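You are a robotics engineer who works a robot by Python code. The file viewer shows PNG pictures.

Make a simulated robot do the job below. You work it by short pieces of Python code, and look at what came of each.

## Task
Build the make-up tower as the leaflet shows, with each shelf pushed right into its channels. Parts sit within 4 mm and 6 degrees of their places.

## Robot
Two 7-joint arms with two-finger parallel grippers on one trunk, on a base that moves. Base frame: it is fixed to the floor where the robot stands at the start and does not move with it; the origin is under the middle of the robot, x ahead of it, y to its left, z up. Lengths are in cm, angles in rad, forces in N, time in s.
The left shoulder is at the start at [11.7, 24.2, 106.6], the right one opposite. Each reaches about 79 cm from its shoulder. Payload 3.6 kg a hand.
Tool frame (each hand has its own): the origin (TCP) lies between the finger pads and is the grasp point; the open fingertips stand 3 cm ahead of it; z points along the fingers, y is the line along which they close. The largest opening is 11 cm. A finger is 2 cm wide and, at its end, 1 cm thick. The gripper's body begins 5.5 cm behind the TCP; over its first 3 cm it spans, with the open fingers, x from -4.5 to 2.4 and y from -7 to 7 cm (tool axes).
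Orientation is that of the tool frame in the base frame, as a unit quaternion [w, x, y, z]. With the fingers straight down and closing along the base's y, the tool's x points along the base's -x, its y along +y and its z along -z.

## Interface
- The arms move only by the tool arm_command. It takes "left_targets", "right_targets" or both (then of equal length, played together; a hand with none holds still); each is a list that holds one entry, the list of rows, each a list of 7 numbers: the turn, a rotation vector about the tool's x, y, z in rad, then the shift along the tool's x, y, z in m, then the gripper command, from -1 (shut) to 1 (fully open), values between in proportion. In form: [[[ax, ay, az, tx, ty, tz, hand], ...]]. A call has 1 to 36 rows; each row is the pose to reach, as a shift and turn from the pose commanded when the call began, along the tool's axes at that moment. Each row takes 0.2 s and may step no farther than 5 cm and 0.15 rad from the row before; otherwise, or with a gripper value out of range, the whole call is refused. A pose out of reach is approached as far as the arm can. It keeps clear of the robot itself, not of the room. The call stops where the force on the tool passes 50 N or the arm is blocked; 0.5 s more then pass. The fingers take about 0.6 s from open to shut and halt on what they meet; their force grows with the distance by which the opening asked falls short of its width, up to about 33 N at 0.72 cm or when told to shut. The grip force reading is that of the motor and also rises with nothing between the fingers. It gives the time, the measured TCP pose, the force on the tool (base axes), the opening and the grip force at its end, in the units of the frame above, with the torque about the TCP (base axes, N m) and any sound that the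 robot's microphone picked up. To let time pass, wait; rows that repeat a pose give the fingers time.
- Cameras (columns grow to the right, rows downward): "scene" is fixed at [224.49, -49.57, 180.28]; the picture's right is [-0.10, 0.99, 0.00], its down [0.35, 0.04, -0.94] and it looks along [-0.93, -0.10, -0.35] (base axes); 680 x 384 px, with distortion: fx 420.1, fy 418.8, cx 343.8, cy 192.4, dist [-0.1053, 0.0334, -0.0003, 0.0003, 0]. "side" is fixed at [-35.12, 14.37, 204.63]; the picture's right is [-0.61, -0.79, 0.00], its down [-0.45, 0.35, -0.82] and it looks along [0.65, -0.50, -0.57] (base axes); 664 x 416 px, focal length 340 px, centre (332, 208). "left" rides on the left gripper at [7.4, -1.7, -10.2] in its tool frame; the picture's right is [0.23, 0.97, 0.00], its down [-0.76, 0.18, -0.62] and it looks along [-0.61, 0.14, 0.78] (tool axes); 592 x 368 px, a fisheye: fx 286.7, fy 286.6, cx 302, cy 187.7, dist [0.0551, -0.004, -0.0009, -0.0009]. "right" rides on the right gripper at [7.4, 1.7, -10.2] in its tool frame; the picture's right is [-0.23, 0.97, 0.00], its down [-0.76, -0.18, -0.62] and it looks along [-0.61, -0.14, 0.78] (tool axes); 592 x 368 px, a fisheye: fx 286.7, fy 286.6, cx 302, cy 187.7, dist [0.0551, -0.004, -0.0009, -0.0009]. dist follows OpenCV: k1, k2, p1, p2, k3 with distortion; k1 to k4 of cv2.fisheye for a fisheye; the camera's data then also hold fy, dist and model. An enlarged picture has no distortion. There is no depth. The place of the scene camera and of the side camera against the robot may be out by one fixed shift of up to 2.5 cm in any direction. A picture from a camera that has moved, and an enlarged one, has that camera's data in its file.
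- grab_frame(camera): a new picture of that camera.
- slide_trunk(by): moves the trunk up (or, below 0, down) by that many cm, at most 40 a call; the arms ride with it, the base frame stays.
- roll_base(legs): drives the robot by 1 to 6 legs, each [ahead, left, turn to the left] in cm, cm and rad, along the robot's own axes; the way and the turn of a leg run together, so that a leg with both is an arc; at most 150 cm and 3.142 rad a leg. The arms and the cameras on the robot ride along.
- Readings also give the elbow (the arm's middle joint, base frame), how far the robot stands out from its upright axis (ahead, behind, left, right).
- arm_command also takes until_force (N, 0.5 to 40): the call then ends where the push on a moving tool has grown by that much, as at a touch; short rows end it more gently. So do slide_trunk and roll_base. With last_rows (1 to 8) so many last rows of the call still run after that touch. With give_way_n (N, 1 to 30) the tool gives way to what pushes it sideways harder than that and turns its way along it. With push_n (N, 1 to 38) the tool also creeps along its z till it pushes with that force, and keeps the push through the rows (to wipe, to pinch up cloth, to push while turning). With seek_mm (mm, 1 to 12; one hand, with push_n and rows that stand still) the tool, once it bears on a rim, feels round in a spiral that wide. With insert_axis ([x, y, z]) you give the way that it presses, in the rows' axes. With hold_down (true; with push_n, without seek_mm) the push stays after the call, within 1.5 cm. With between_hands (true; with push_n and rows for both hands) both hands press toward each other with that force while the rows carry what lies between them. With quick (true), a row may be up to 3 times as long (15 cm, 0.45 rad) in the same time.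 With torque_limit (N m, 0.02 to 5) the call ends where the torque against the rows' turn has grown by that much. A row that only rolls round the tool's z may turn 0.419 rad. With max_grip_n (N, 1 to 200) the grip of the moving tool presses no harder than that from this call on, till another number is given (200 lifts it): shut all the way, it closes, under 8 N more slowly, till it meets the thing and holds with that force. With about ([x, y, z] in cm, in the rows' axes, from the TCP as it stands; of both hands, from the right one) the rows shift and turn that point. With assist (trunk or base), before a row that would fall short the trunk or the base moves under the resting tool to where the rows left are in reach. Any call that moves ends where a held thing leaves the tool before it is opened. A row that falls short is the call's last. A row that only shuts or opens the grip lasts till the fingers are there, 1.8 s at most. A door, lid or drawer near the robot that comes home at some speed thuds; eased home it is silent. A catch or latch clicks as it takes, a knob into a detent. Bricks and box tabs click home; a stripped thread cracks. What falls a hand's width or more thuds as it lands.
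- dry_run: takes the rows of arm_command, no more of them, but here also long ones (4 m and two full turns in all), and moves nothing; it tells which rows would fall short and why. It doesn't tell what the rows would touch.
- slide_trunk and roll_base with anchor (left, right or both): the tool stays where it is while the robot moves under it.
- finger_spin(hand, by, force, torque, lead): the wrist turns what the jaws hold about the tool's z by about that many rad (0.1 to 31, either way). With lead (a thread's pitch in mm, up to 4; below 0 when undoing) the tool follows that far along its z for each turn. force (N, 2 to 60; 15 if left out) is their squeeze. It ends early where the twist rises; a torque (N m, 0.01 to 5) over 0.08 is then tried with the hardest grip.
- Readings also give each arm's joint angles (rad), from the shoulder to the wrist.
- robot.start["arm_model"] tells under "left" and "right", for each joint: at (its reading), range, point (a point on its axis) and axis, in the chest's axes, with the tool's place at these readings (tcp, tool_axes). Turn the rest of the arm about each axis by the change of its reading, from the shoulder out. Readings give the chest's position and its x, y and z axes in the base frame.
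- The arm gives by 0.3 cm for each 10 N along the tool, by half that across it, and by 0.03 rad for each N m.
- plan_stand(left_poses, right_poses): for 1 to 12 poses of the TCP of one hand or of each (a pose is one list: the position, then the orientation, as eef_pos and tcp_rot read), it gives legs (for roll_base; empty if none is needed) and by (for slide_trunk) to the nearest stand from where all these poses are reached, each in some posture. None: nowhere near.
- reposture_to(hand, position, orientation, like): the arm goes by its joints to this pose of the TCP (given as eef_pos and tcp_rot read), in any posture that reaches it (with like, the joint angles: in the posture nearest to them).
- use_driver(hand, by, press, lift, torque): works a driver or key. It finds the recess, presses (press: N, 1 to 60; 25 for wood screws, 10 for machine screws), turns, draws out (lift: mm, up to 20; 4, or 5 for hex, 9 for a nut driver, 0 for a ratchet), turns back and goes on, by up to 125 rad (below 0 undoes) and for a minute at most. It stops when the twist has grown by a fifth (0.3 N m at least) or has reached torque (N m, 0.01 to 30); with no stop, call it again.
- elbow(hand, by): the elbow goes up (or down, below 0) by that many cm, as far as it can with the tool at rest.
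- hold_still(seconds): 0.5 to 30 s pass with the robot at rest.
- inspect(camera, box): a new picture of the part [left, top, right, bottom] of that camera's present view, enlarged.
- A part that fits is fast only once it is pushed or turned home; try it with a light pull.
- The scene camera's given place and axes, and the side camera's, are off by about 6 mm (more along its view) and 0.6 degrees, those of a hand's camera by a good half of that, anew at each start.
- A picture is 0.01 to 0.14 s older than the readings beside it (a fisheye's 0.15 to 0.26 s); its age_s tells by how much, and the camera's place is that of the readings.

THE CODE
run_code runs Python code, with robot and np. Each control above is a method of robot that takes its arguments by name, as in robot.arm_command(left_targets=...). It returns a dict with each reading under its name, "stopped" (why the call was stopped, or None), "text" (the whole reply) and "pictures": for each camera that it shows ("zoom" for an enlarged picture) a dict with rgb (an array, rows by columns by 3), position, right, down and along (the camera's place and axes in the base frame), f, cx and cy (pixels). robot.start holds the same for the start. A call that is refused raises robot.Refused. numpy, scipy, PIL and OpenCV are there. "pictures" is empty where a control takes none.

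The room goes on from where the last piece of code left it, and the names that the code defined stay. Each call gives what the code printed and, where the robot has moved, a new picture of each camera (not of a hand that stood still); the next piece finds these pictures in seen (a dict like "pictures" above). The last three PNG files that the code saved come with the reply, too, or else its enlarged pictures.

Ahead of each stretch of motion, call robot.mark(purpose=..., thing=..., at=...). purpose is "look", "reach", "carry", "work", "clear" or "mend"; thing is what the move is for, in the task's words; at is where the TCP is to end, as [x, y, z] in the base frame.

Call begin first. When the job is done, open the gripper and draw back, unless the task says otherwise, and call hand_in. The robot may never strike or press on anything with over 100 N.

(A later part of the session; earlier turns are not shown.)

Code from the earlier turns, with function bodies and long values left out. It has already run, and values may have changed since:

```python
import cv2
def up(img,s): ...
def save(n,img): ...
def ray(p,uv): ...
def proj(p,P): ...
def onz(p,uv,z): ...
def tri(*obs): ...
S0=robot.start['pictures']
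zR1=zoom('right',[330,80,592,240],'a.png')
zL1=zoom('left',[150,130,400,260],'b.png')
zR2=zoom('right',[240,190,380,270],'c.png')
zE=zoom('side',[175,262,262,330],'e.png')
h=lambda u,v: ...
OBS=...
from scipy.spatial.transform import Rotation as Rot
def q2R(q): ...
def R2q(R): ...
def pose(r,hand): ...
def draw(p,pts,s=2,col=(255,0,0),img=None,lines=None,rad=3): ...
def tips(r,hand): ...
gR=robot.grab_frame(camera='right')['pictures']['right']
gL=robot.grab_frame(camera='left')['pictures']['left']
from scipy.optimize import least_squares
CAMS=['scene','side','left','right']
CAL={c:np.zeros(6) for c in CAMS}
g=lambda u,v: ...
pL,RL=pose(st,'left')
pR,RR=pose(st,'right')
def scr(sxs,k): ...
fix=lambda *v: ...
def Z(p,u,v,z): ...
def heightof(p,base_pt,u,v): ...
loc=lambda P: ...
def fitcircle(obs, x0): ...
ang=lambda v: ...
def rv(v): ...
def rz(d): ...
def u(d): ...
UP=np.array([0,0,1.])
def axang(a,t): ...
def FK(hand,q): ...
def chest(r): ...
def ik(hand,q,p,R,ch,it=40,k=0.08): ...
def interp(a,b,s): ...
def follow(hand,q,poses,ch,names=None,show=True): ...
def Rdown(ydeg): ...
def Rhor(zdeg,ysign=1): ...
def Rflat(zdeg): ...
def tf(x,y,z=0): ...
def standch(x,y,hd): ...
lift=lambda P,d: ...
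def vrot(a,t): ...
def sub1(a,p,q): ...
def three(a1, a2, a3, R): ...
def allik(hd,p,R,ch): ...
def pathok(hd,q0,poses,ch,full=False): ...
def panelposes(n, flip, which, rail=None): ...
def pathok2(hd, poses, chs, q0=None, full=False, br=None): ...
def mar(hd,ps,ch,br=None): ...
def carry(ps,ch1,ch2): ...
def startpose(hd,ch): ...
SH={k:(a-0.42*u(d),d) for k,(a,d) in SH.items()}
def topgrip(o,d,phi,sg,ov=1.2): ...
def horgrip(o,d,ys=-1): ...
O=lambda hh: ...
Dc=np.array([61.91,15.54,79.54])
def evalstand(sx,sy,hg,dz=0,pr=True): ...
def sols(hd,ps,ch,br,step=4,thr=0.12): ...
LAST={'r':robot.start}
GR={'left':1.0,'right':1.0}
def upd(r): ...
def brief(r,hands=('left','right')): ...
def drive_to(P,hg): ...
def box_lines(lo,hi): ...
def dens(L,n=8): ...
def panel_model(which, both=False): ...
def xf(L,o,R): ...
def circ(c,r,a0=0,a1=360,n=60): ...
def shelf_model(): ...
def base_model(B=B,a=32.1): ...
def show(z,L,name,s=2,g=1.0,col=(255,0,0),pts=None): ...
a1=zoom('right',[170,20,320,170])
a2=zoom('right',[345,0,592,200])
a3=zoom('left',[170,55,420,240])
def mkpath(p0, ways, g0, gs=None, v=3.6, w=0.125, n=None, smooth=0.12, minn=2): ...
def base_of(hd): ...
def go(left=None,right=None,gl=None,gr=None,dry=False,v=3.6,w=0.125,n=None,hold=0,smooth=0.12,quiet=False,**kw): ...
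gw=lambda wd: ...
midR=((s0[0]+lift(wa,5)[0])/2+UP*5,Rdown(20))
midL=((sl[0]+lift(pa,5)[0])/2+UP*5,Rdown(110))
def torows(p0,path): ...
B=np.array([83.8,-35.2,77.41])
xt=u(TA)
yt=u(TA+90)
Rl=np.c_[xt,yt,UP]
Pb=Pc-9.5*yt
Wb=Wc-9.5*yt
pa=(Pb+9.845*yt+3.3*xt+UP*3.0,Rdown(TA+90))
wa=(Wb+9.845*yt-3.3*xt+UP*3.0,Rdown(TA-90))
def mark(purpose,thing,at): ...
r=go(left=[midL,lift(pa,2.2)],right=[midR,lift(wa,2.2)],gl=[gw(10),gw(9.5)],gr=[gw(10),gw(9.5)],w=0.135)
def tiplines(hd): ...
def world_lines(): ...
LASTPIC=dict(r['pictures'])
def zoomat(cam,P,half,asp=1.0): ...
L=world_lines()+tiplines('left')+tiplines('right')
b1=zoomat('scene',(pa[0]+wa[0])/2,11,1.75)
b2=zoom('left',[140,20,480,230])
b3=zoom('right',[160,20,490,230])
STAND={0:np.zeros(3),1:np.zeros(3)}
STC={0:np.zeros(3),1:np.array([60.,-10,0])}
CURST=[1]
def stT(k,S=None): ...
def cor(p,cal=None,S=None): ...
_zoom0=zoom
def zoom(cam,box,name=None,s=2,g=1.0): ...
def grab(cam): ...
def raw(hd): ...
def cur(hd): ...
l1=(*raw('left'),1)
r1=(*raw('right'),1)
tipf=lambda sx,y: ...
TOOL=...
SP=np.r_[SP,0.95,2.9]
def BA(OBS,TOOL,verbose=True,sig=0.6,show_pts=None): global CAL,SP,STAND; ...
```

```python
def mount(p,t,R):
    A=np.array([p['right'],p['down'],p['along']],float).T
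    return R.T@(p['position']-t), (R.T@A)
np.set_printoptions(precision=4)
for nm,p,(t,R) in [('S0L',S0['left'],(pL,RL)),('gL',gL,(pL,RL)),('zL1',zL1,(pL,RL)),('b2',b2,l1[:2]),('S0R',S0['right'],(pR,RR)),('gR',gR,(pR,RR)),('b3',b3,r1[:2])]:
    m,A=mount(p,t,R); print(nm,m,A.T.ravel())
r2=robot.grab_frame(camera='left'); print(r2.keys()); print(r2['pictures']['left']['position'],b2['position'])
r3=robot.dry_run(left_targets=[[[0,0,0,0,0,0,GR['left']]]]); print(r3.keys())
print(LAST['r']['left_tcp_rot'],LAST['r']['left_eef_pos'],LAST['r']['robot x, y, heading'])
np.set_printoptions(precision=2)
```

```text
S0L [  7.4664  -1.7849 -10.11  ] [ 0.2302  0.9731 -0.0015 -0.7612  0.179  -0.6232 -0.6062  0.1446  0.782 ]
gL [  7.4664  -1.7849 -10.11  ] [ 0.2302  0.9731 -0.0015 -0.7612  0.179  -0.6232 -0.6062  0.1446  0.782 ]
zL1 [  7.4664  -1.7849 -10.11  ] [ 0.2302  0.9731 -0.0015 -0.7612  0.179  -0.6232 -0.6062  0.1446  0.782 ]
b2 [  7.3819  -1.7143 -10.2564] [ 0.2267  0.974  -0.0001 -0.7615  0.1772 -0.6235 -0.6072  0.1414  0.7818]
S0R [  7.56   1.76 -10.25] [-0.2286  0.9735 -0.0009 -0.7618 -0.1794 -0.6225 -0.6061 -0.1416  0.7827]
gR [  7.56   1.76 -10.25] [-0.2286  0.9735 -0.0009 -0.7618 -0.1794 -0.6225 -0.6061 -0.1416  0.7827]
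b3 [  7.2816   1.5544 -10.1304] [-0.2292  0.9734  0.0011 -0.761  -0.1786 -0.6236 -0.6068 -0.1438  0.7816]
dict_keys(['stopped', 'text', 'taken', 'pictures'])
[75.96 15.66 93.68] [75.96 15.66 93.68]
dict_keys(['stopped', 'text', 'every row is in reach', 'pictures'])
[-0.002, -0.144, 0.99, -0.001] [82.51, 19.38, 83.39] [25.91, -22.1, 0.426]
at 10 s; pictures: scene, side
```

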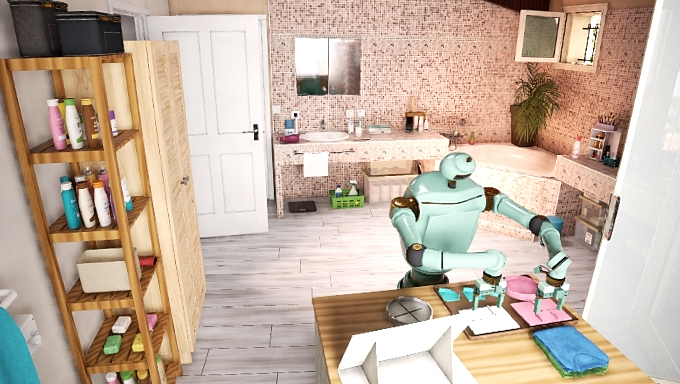

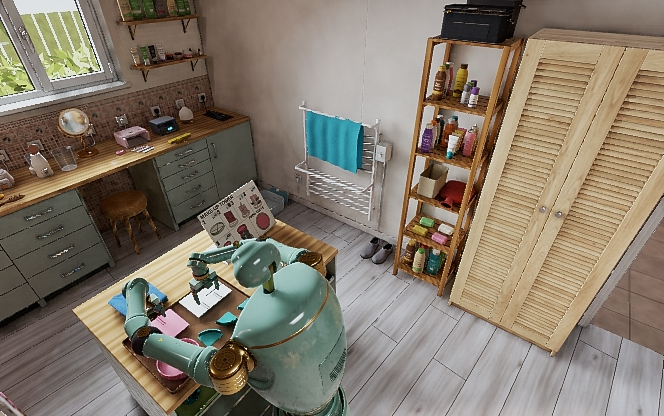

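```python
def orth(A): U,_,Vt=np.linalg.svd(np.array(A,float)); return U@Vt
NOM={'left':(np.array([7.4,-1.72,-10.2]),orth(np.array([[.2285,.9735,0],[-.7614,.1787,-.6232],[-.6066,.1424,.7821]]).T)),
     'right':(np.array([7.4,1.72,-10.2]),orth(np.array([[-.2285,.9735,0],[-.7614,-.1787,-.6232],[-.6066,-.1424,.7821]]).T))}
POSE={}; DP={}
def implied(p):
    m,M=NOM[p['cam']]; R=orth(np.array([p['right'],p['down'],p['along']]).T)@M.T; return np.array(p['position'])-R@m,R
def regpose(key,reading,pic,stn):
    POSE[key]=((interp(reading,implied(pic),0.5) if reading is not None else implied(pic)),stn); DP.setdefault(key,np.zeros(6))
def tpose(key,S=None,D=None):
    (t,R),k=POSE[key]; Rs,ts=stT(k,S); d=(D or DP)[key]; return Rs@t+ts+d[:3],rv(d[3:])@Rs@R
regpose('L0',(pL,RL),gL,0); regpose('R0',(pR,RR),gR,0)
regpose('L1',(np.array([54.6,-1.2,106.79]),q2R([0,-.212,.977,0])),a3,1); regpose('R1',(np.array([73.65,-28.11,108.1]),q2R([-.001,-.21,.978,0])),a1,1)
regpose('L2',l1[:2],b2,1); regpose('R2',r1[:2],b3,1)
for zs__,k in [((gL,zL1),'L0'),((gR,zR1,zR2),'R0'),((a3,),'L1'),((a1,a2),'R1'),((b2,),'L2'),((b3,),'R2')]:
    for z in zs__: z['key']=k
def cor(p,cal=None,S=None,D=None):
    x=(cal or CAL)[p['cam']]; q=dict(p)
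    if p['cam'] in NOM:
        t,R=tpose(p['key'],S,D); m,M=NOM[p['cam']]; pos=t+R@m; A=R@M
    else: pos=np.array(p['position'],float); A=orth(np.array([p['right'],p['down'],p['along']]).T)
    q['position']=pos+A@x[:3]; q['right'],q['down'],q['along']=(A@rv(x[3:])).T
    return q
def tag(z):
    if z['cam'] in NOM:
        k=z['cam'][0].upper()+'@%.1f'%LAST['r']['time_s']
        if k not in POSE: regpose(k,raw(z['cam']),z,CURST[0])
        z['key']=k
    return z
def zoom(cam,box,name=None,s=2,g=1.0): return tag(_zoom0(cam,box,name,s,g))
def grab(cam):
    p=robot.grab_frame(camera=cam)['pictures'][cam]; p['cam']=cam; return tag(p)
def best(hd): return tpose(grab(hd)['key'])
def keyof(t,k): return {(0,True):'L0',(0,False):'R0',(1,True):'L2',(1,False):'R2'}[(k,bool(t[1]>0))]
TOOL=[(p,uv,keyof(t,k),fn,s) for p,uv,(t,R,k),fn,s in TOOL]
def BA(OBS,TOOL,verbose=True,sig=0.6,show_pts=None):
    global CAL,SP,STAND
    from scipy.sparse import lil_matrix
    from scipy.optimize._numdiff import approx_derivative,group_columns
    names=list(OBS); ks=[k for k in STAND if k]
    keys=sorted({p['key'] for o in OBS.values() for p,_ in o if 'key' in p}|{t[2] for t in TOOL})
    X0=[tri(*[(cor(p),uv) for p,uv in OBS[n]])[0] for n in names]
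    x0=np.r_[np.concatenate([CAL[c] for c in CAMS]),np.zeros(3),SP,np.concatenate([STAND[k] for k in ks]),np.concatenate([DP[k] for k in keys]),np.ravel(X0)]; o1=33+3*len(ks); o=o1+6*len(keys)
    Aw={c:np.array([S0[c]['right'],S0[c]['down'],S0[c]['along']]).T for c in('scene','side')}
    def un(x): return {c:x[6*i:6*i+6] for i,c in enumerate(CAMS)},x[24:27],x[27:33],{0:np.zeros(3),**{k:x[33+3*i:36+3*i] for i,k in enumerate(ks)}},{k:x[o1+6*i:o1+6*i+6] for i,k in enumerate(keys)},x[o:].reshape(-1,3)
    def f(x,det=False):
        cal,sh,sp,S,Dp,X=un(x); r=[];D={};cache={}
        def C(p):
            if id(p) not in cache: cache[id(p)]=cor(p,cal,S,Dp)
            return cache[id(p)]
        for n,P in zip(names,X):
            D[n]=[]
            for p,uv in OBS[n]:
                e=proj(C(p),P)[0]-uv; dist=np.linalg.norm(P-p['position'])
                s=np.hypot(sig,p['f']*(0.025/dist)); r+=list(e/s); D[n].append(np.round(e*dist/p['f'],2))
        TP={k:tpose(k,S,Dp) for k in keys}
        for i,(p,uv,k,fn,s) in enumerate(TOOL):
            t,R=TP[k]; e=proj(C(p),t+R@fn(sp))[0]-uv; r+=list(e/(s*0.7)); D['tool%d'%i]=[np.round(e,1)]
        for c in('scene','side'): r+=list((cal[c][:3]-Aw[c].T@sh)/np.array([.4,.4,.7]))+list(cal[c][3:]/0.007)
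        for c in('left','right'): r+=list(cal[c][:3]/np.array([.25,.25,.4]))+list(cal[c][3:]/0.005)
        r+=list(sh/1.3)+[(sp[5]-2.95)/0.08]
        for k in ks: r+=list(S[k]/np.array([.4,.4,.005]))
        for k in keys: r+=list(Dp[k]/np.array([.06,.06,.06,.0015,.0015,.0015]))
        return (np.array(r),D) if det else np.array(r)
    nr=len(f(x0)); Sp=lil_matrix((nr,len(x0)),dtype=int); Sp[:,:o]=1; i=0
    for j,n in enumerate(names): m=2*len(OBS[n]); Sp[i:i+m,o+3*j:o+3*j+3]=1; i+=m
    grp=group_columns(Sp)
    s=least_squares(f,x0,jac=lambda x:approx_derivative(f,x,method='2-point',abs_step=1e-6,sparsity=(Sp,grp)).toarray(),loss='soft_l1',x_scale='jac',max_nfev=25)
    CAL,sh,SP,STAND,Dp,X=un(s.x.copy()); DP.update(Dp); X=dict(zip(names,X)); r,D=f(s.x,True)
    if verbose:
        for c in CAMS: print(c,CAL[c][:3],np.degrees(CAL[c][3:]))
        print('shift',sh,'sp',SP,'cost',s.cost,'stands',{k:(v[:2],np.degrees(v[2]).round(2)) for k,v in STAND.items()})
        for k in keys: print(k,DP[k][:3],np.degrees(DP[k][3:]))
        for n in (show_pts or names): print(n,X[n],*D[n])
        print([D[k][0].tolist() for k in D if k.startswith('tool')])
    return X
OBS['P4']=OBS['P4']
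X=BA(OBS,TOOL)
```

```text
scene [ 0.67  0.74 -0.07] [ 0.19  0.54 -0.43]
side [-0.5   0.53  0.81] [-0.16  0.02 -0.09]
left [-0.    0.24  0.02] [ 0.22 -0.27  0.29]
right [-0.55 -0.04  0.48] [ 0.11  0.33 -0.36]
shift [ 0.31  0.49 -0.65] sp [ 2.27  2.51  4.57 -6.38  0.92  2.9 ] cost 37.56100408367877 stands {0: (array([0., 0.]), np.float64(0.0)), 1: (array([-0.04,  0.09]), np.float64(-0.05))}
L0 [0.02 0.   0.01] [ 0.02  0.   -0.02]
L1 [ 0.01  0.02 -0.01] [0.01 0.   0.02]
L2 [-0.06 -0.04 -0.03] [-0.06  0.02 -0.05]
R0 [-0.02 -0.01 -0.02] [ 0.01 -0.    0.02]
R1 [-0.    0.01  0.  ] [0.02 0.02 0.02]
R2 [0.04 0.01 0.09] [-0.   -0.04 -0.01]
W1 [ 95.5  -11.55  78.22] [0.03 0.01] [ 0.03 -0.03] [ 0.03 -0.14]
W2 [90.12  6.66 78.21] [ 0. -0.] [ 0.01 -0.  ]
W3 [ 81.78 -15.63  78.14] [-0.02  0.01] [-0.01 -0.01] [ 0.16 -0.  ]
Wslot [86.25 -4.37 78.17] [-0.01  0.03] [-0.02  0.01] [-0.01 -0.01] [-0.02 -0.04]
S1a [ 73.63 -20.29  76.99] [-0. -0.] [ 0. -0.]
S2a [72.29 -9.38 76.9 ] [ 0.02 -0.01] [-0.04 -0.  ] [-0.1  0. ] [-0.08 -0.09]
S3a [60.46  4.38 76.84] [-0.01  0.01] [ 0.02 -0.1 ] [-0.01  0.01] [0.03 0.04] [-0.01  0.  ]
P2 [69.74 25.1  78.21] [-0.01  0.02] [0.02 0.03] [ 0.02 -0.02] [ 0. -0.]
P3 [83.52 29.15 78.23] [ 0.02 -0.02] [-0.07 -0.02]
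P4 [88.85 11.04 78.19] [0.01 0.01] [-0.05 -0.03] [-0.01 -0.04] [ 0.01 -0.  ]
T [45.99 25.67 75.9 ] [-0.01  0.02] [ 0.02 -0.03] [-0.02  0.01]
Bc [ 83.51 -35.23  77.31] [-0.    0.02] [-0.02 -0.01] [0.01 0.03]
Bn [ 77.41 -39.03  77.36] [0.02 0.  ] [-0.02 -0.  ] [-0.01  0.  ]
Bl [ 79.69 -29.06  77.36] [0.01 0.01] [ 0.04 -0.01] [0.02 0.01] [ 0.01 -0.  ]
Br [ 87.41 -41.36  77.36] [-0. -0.] [0. 0.] [0.01 0.  ]
S2n [ 65.23 -11.51  76.86] [-0.03 -0.  ] [0.04 0.05] [-0.   -0.04] [0.01 0.02]
S1n [ 66.71 -22.35  76.81] [-0. -0.] [-0. -0.]
S1rn [ 66.62 -21.61  78.66] [0.02 0.01] [0.17 0.03] [0.01 0.03]
S1rl [ 71.05 -13.61  78.59] [-0.01 -0.  ] [-0.01  0.  ]
S3l [67.55  6.5  76.87] [-0.03  0.  ] [0.04 0.02]
Pslot2 [76.27 26.94 78.32] [ 0.02 -0.02] [-0.06 -0.02]
Bf [ 89.71 -31.38  77.31] [-0.03 -0.01] [-0.02 -0.03]
W4 [76.38  2.59 78.17] [ 0.01 -0.02] [-0.1   0.07] [ 0.01 -0.02]
P1 [75.15  6.92 78.18] [-0.02  0.01] [0.07 0.04] [ 0. -0.]
Psn [78.94 18.04 78.12] [0.01 0.01] [-0.02  0.  ]
Psf [79.58 18.21 78.14] [0.01 0.02] [-0.04  0.  ]
Wsn [85.62 -4.55 78.19] [ 0.02 -0.01] [ 0.04 -0.02] [0.01 0.03]
Pr2 [86.93 16.52 79.05] [-0.02 -0.03] [ 0.06 -0.  ]
Pr3 [84.92 23.17 79.06] [-0.03 -0.03] [ 0.07 -0.02]
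Wr3 [78.56 -3.29 79.26] [-0.01 -0.01] [-0.02 -0.01]
[[0.1, -0.2], [0.0, -0.1], [-0.1, 0.1], [-0.0, -0.3], [0.3, -0.1], [0.1, -0.1], [-0.3, 0.1], [-0.3, 0.2], [-0.7, -0.2], [-0.2, 0.0], [0.0, 0.1], [0.3, 0.1], [-0.1, -0.3], [0.1, 0.5], [-0.1, 0.6], [0.1, -0.1], [0.1, 0.1], [0.1, 0.2], [0.1, 0.1], [0.0, 0.3], [0.1, -0.1], [0.4, -0.1], [0.8, -0.0], [-0.3, 0.2], [1.2, -0.4], [0.6, 0.3], [1.6, -1.1], [-0.2, -0.2], [1.2, -1.4], [0.3, 0.2], [-0.3, 0.7], [-0.3, 0.8], [-1.1, 0.5], [-0.9, 0.1], [-0.3, 0.1], [-0.5, -0.2], [0.4, 0.0], [-0.1, -0.4], [-0.1, -0.5], [1.4, 0.7], [1.0, 1.3], [-1.0, -0.5], [-0.9, -0.3], [0.8, -0.0], [1.0, 0.2], [-1.8, 1.1], [-2.1, 0.3], [0.1, -0.4], [1.0, -0.2]]
at 10 s; pictures: none, as the robot has not moved
```

```python
for k in('L','R'):
    kk=k+'@%.1f'%LAST['r']['time_s']; POSE[kk]=POSE[k+'2']; DP[kk]=DP[k+'2']
def cur(hd): return best(hd)
def base_of(hd): return best(hd)
Pc=(X['P1']+X['P2']+X['P3']+X['P4'])/4; Wc=(X['W1']+X['W2']+X['W3']+X['W4'])/4
print(Pc,Wc,ang(X['P2']-X['P1']+X['P3']-X['P4']),ang(X['W2']-X['W1']+X['W4']-X['W3']))
B=(X['Bn']+X['Bf']+X['Bl']+X['Br'])/4; print(B,ang(X['Bf']-X['Bn']),ang(X['Bl']-X['Br']))
TA=16.5; Pb=Pc-9.5*yt; Wb=Wc-9.5*yt
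pa=(Pb+9.845*yt+3.3*xt+UP*2.95,Rdown(TA+90)); wa=(Wb+9.845*yt-3.3*xt+UP*2.95,Rdown(TA-90))
for hd,t in(('left',pa),('right',wa)): print(hd,(t[0]-best(hd)[0])@Rl,np.degrees(Rot.from_matrix(t[1]@best(hd)[1].T).as_rotvec()))
mark('reach','pink panel',pa[0])
r=go(left=[lift(pa,0.7),lift(pa,-0.5)],v=0.3,smooth=0.05,until_force=2.5)
print(best('left')[0]-pa[0])
```

```text
[79.31 18.05 78.2 ] [85.95 -4.48 78.18] 106.48312127968899 106.49472428298094
[ 83.56 -35.21  77.35] 31.860194652315492 122.09510854204456
left [-0.1  -0.07 -2.24] [ 0.2  -0.22  0.1 ]
right [-0.29 -0.13 -2.37] [-0.06  0.25 -0.21]
left err [0.12 0.06 0.57] rot deg [ 0.28 -0.22 -0.05]
t 12.9 stopped: stopped in row 12 (left hand): the force on the tool changed by as much as was asked; the commanded pose now lies on the row's line, as far along as the tool got
left [82.53, 19.33, 81.21] F [-0.2, 0.0, 0.7] T [-0.05, 0.01, 0.02] w 9.5 g 0.1 q [1.754, 0.222, -1.621, 0.82, 2.089, -1.752, 1.007] el [53.74, 21.36, 103.47]
  > left joints allow a turn about the tool's z of: [4.014, -2.094]
  > stopped in row 12 (left hand): the force on the tool changed by as much as was asked; the commanded pose now lies on the row's line, as far along as the tool got
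[0.12 0.06 0.07]
at 13 s; pictures: scene, left, side
```

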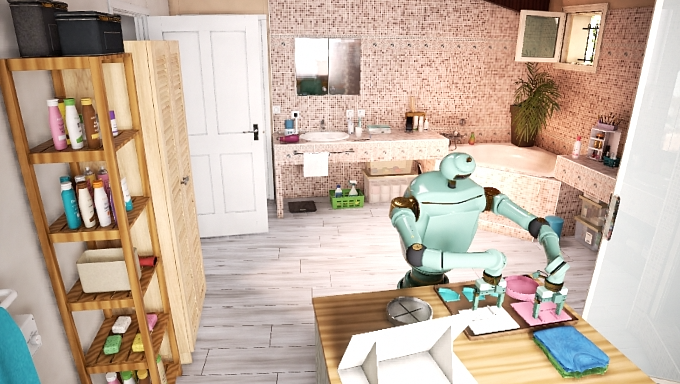

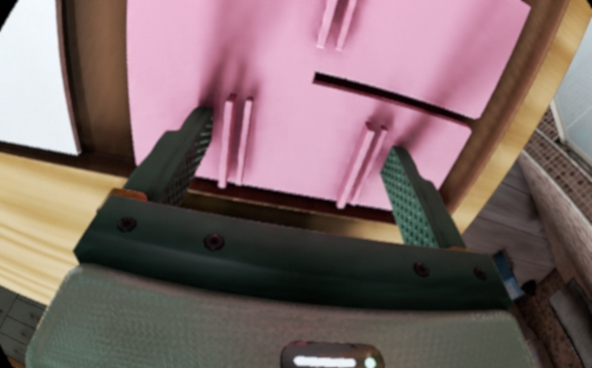

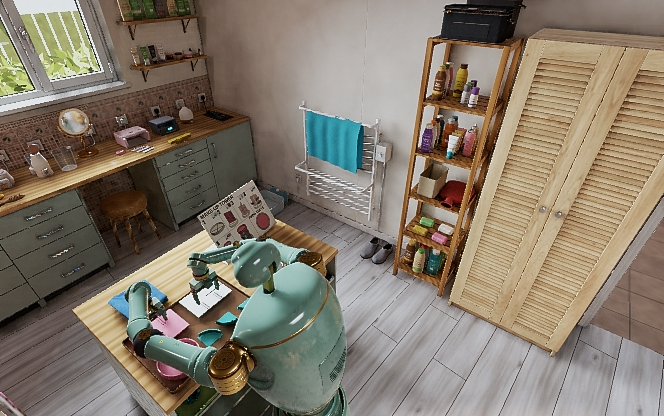

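```python
mark('reach','white panel',wa[0])
r=go(right=[lift(wa,0.7),lift(wa,-0.5)],v=0.3,smooth=0.05,until_force=2.5)
print(best('right')[0]-wa[0])
def rows(hd,lst,**kw):
    r=upd(robot.arm_command(**{hd+'_targets':[[[float(x) for x in row] for row in lst]]},**kw)); GR[hd]=lst[-1][6]; return r
if abs((best('right')[0]-wa[0])[2])<0.3:
    r=upd(robot.arm_command(left_targets=[[[0,0,0,0,0,0.0005,-1]]*2],right_targets=[[[0,0,0,0,0,0.0005,-1]]*2],max_grip_n=26)); GR['left']=GR['right']=-1; brief(r)
L=world_lines()
b1=zoomat('scene',(pa[0]+wa[0])/2-UP*2,10,1.75); show(b1,L,'a.png')
b2=zoom('left',[140,20,480,230]); show(b2,L,'b.png')
b3=zoom('right',[160,20,490,230]); show(b3,L,'c.png')
```

```text
right err [-0.26  0.13  0.52] rot deg [ 0.1  -0.24  0.25]
t 15.8 stopped: stopped in row 12 (right hand): the force on the tool changed by as much as was asked; the commanded pose now lies on the row's line, as far along as the tool got
right [82.44, -5.01, 81.18] F [-0.1, -0.2, -0.1] T [0.04, -0.01, 0.0] w 9.55 g 0.0 q [1.588, 0.328, -1.389, 1.415, -2.485, 1.99, 0.536] el [77.05, -33.37, 99.43]
  > right joints allow a turn about the tool's z of: [2.618, -3.665]
  > stopped in row 12 (right hand): the force on the tool changed by as much as was asked; the commanded pose now lies on the row's line, as far along as the tool got
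[-0.26  0.13  0.02]
t 16.7 stopped: None
left [82.51, 19.37, 81.24] F [0.5, -0.2, 2.7] T [0.09, -0.08, -0.04] w 8.19 g 26.4 q [1.752, 0.22, -1.621, 0.815, 2.089, -1.754, 1.005] el [53.71, 21.58, 103.48]
right [82.43, -5.06, 81.17] F [0.0, 0.7, 1.0] T [0.24, 0.09, -0.01] w 8.17 g 24.6 q [1.588, 0.328, -1.389, 1.415, -2.485, 1.99, 0.536] el [77.05, -33.37, 99.43]
  > left joints allow a turn about the tool's z of: [4.014, -2.094]
  > right joints allow a turn about the tool's z of: [2.618, -3.665]
at 17 s; pictures: scene, right, left, side, a.png, b.png, c.png
```

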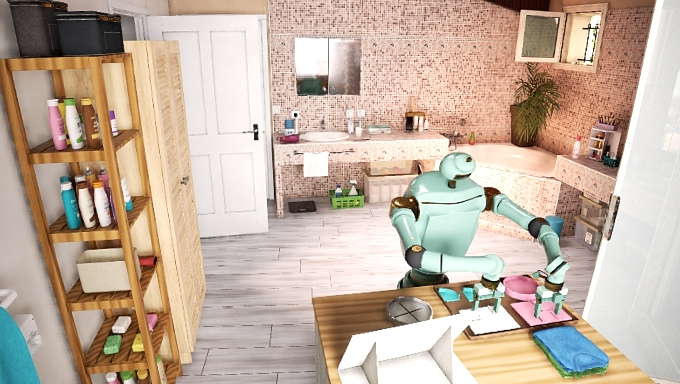

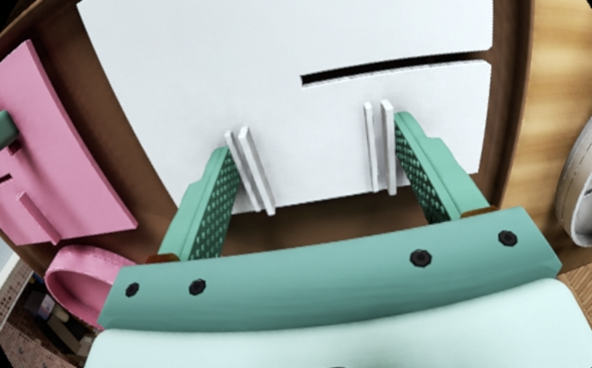

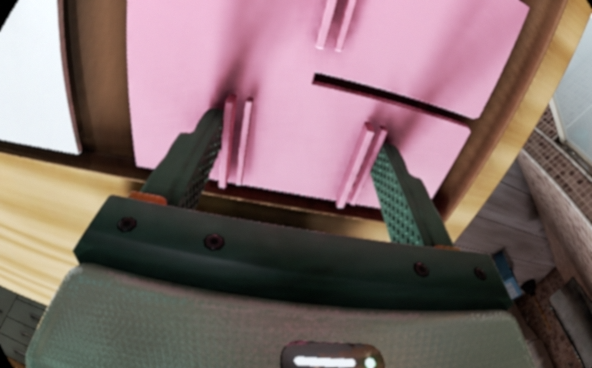

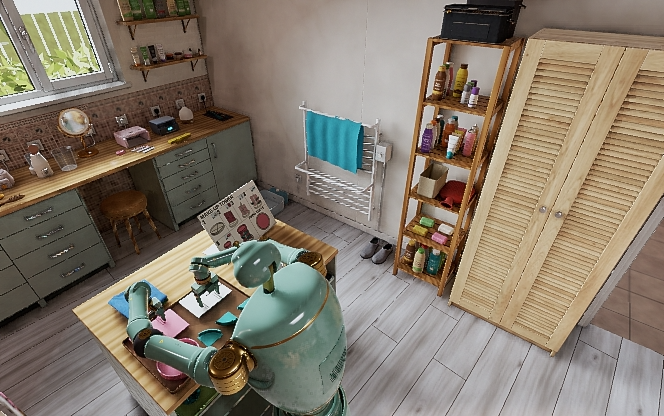

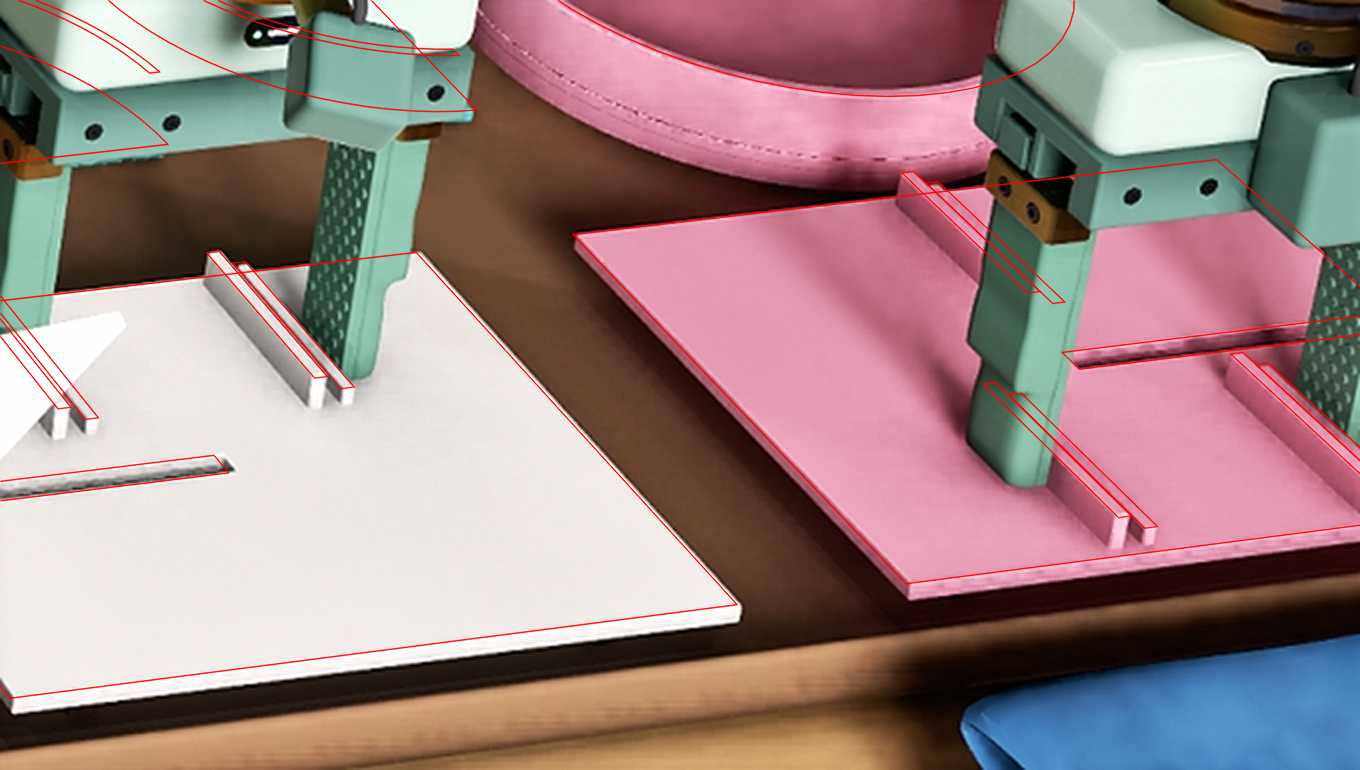

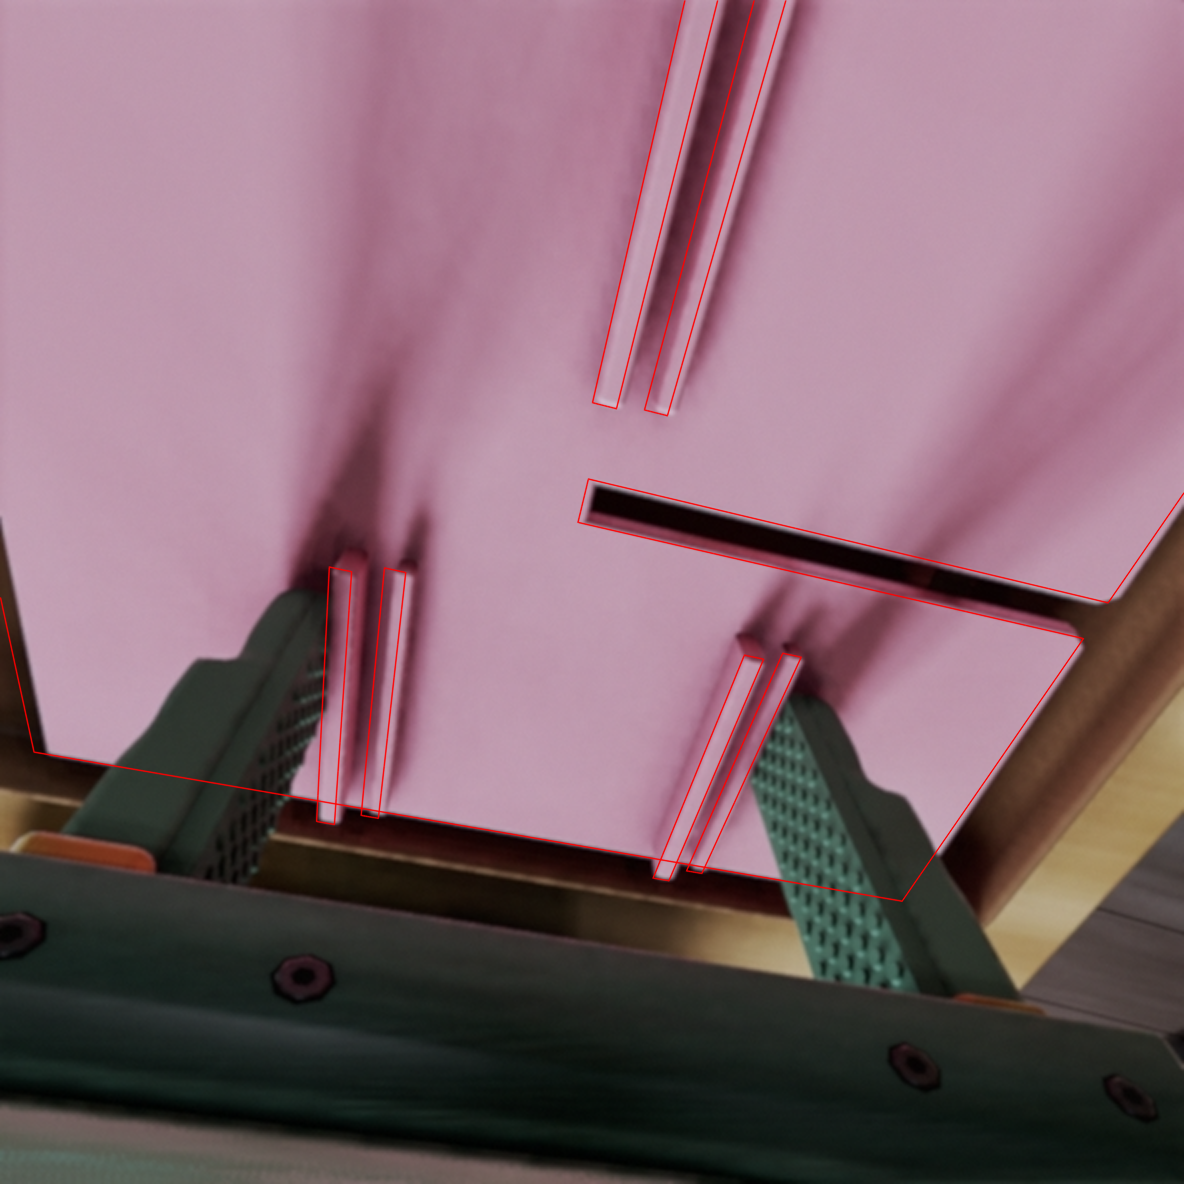

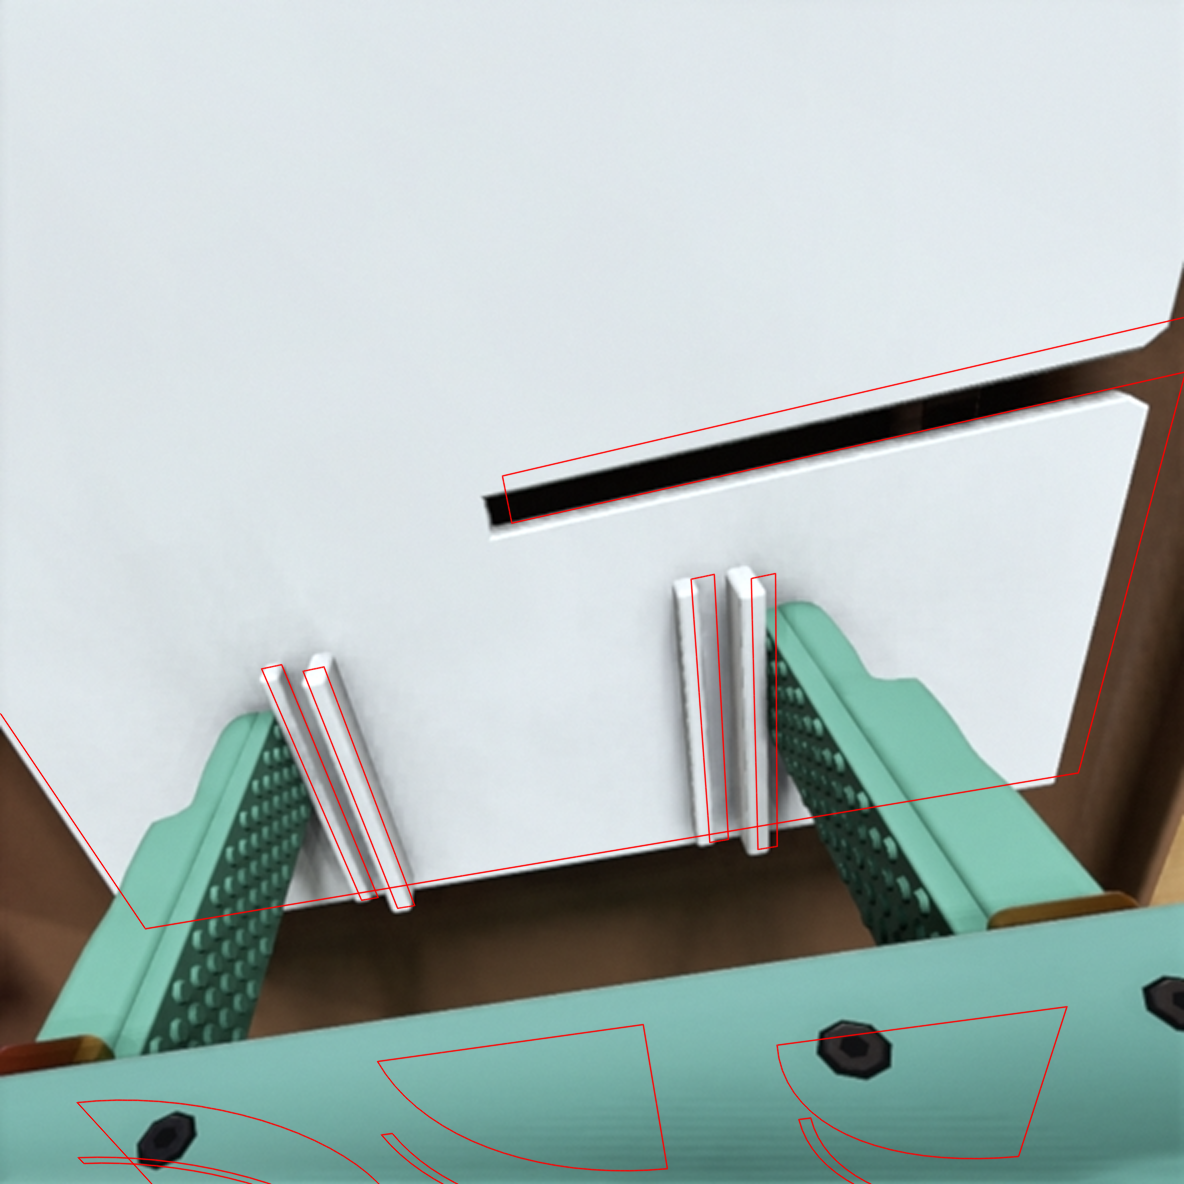

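```python
gripL=best('left'); gripR=best('right'); b2g,b3g=b2,b3
mark('carry','pink panel and white panel',gripL[0]+UP*13)
r=go(left=[lift(gripL,13)],right=[lift(gripR,13)],v=2.2)
b2=zoom('left',[140,20,480,230]); b3=zoom('right',[160,20,490,230])
def diffim(a,b):
    A=cv2.cvtColor(a['rgb'],cv2.COLOR_RGB2GRAY).astype(float); Bq=cv2.cvtColor(b['rgb'],cv2.COLOR_RGB2GRAY).astype(float); Bq*=np.median(A)/np.median(Bq)
    return np.clip(np.dstack([A,Bq,Bq]),0,255).astype(np.uint8)
save('a.png',up(np.hstack([diffim(b2g,b2),diffim(b3g,b3)]),1.4))
b1=zoomat('scene',(pa[0]+wa[0])/2+UP*4,14,1.75); show(b1,[],'b.png')
```

```text
left err [ 0.03 -0.08 -0.13] rot deg [-0.02 -0.07 -0.05]
right err [0.1  0.04 0.02] rot deg [-0.05  0.12 -0.  ]
t 18.8 stopped: None
left [82.5, 19.36, 94.13] F [0.2, 0.0, -0.4] T [0.07, -0.09, -0.01] w 8.19 g 26.7 q [1.96, 0.218, -1.566, 0.813, 2.316, -2.051, 1.15] el [53.6, 21.34, 110.15]
right [82.56, -5.04, 94.17] F [-0.2, -0.4, -1.2] T [-0.01, 0.02, -0.01] w 8.17 g 24.1 q [1.868, 0.326, -1.388, 1.408, -2.356, 2.197, 0.442] el [77.53, -33.27, 107.84]
  > left joints allow a turn about the tool's z of: [4.538, -2.094]
  > right joints allow a turn about the tool's z of: [2.793, -3.491]
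at 19 s; pictures: scene, right, left, side, a.png, b.png
```

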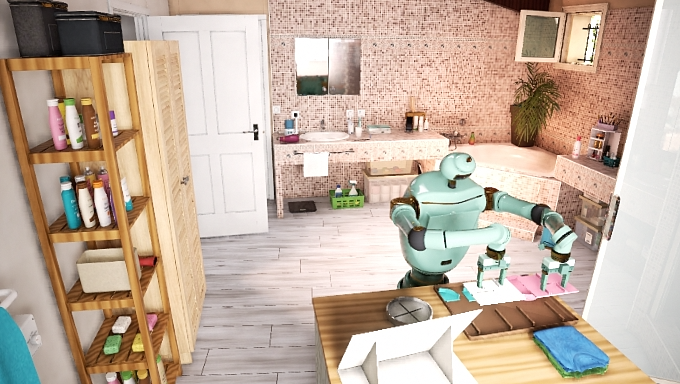

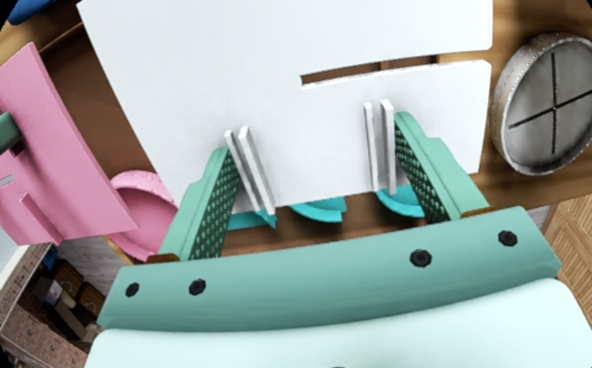

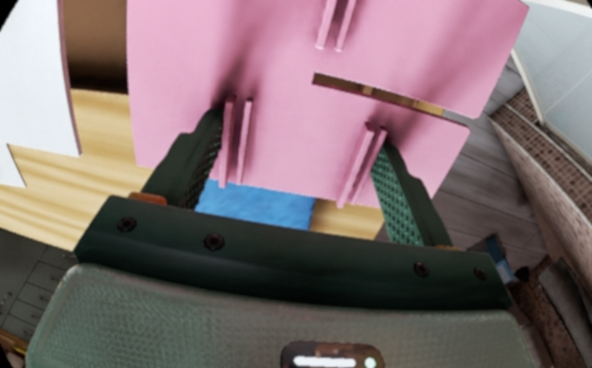

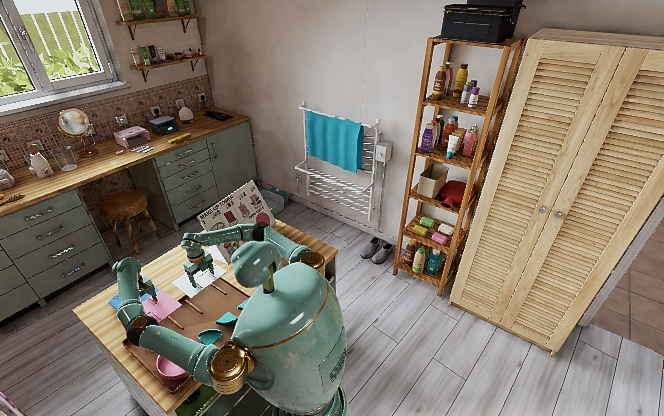

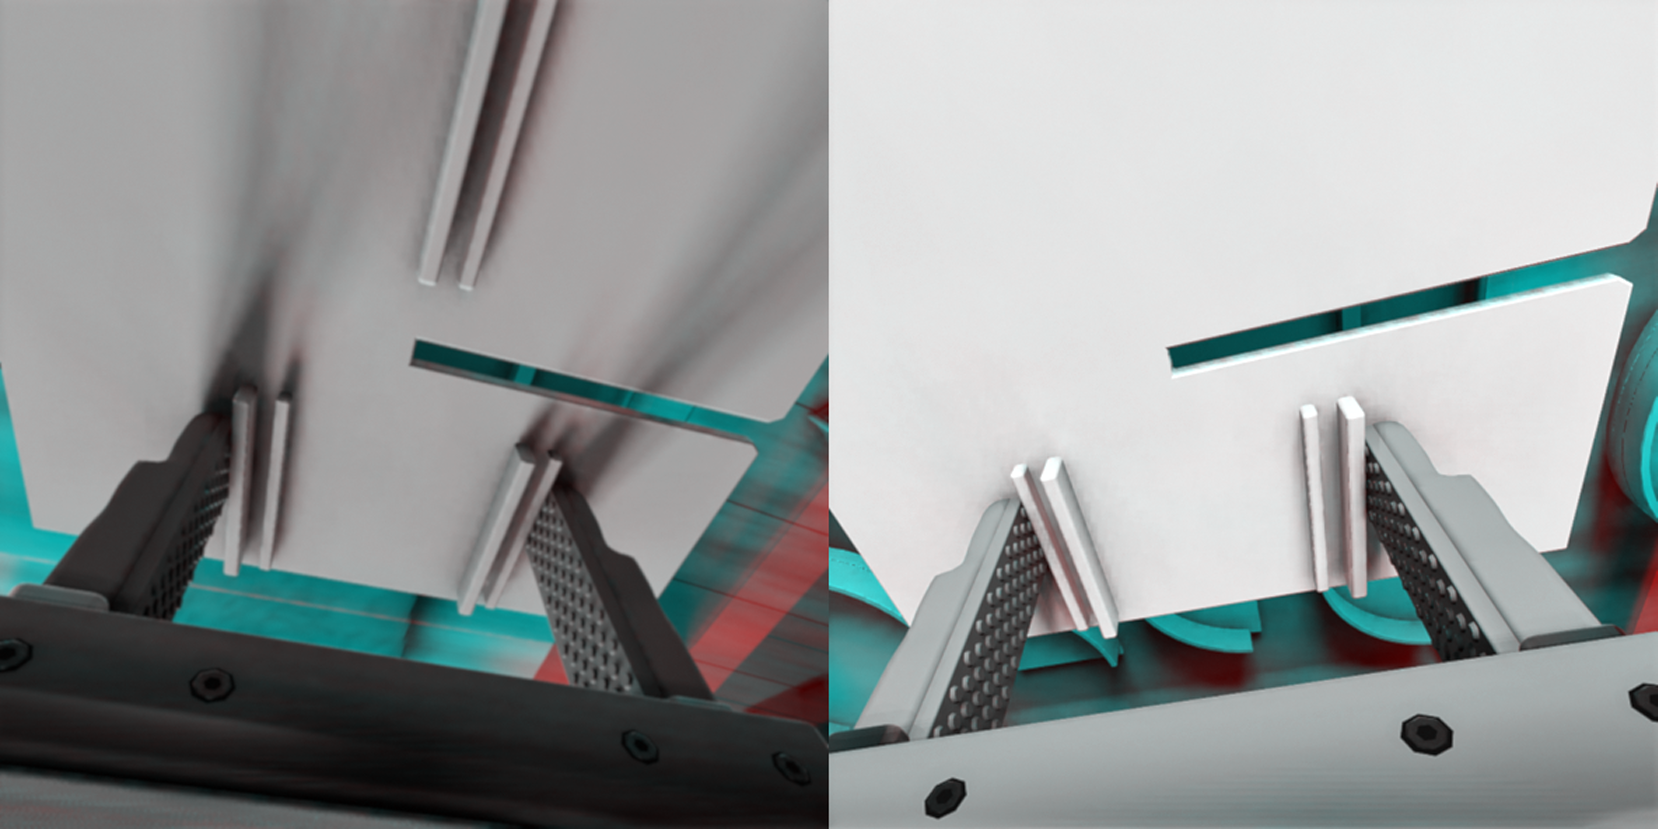

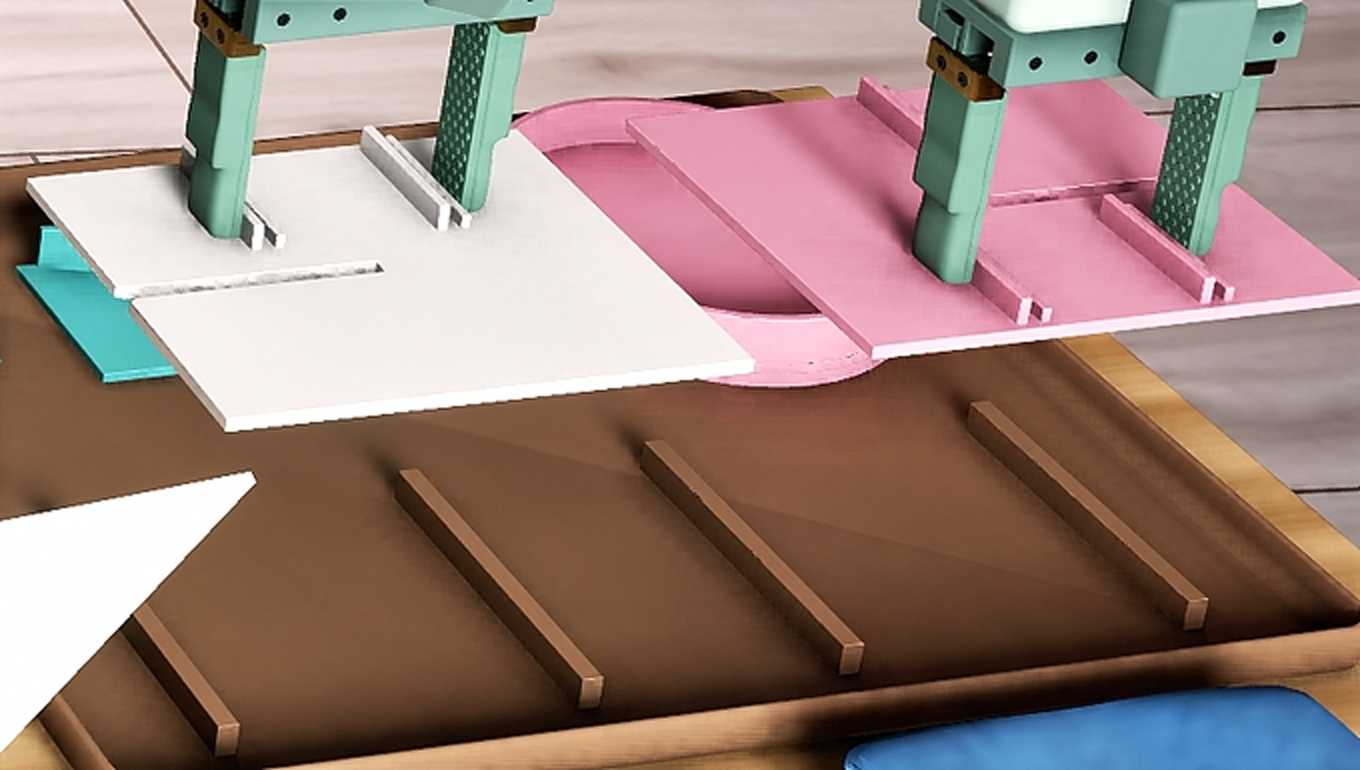

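```python
c1=b1
c2=zoom('right',[470,20,592,190],'a.png')
c3=grab('right'); save('b.png',up(c3['rgb'],2.5))
c4=grab('left'); save('c.png',up(c4['rgb'],2.5))
c5=zoomat('side',(pa[0]+wa[0])/2+UP*10,14,1.6)
```

```text
at 19 s; pictures: a.png, b.png, c.png
```

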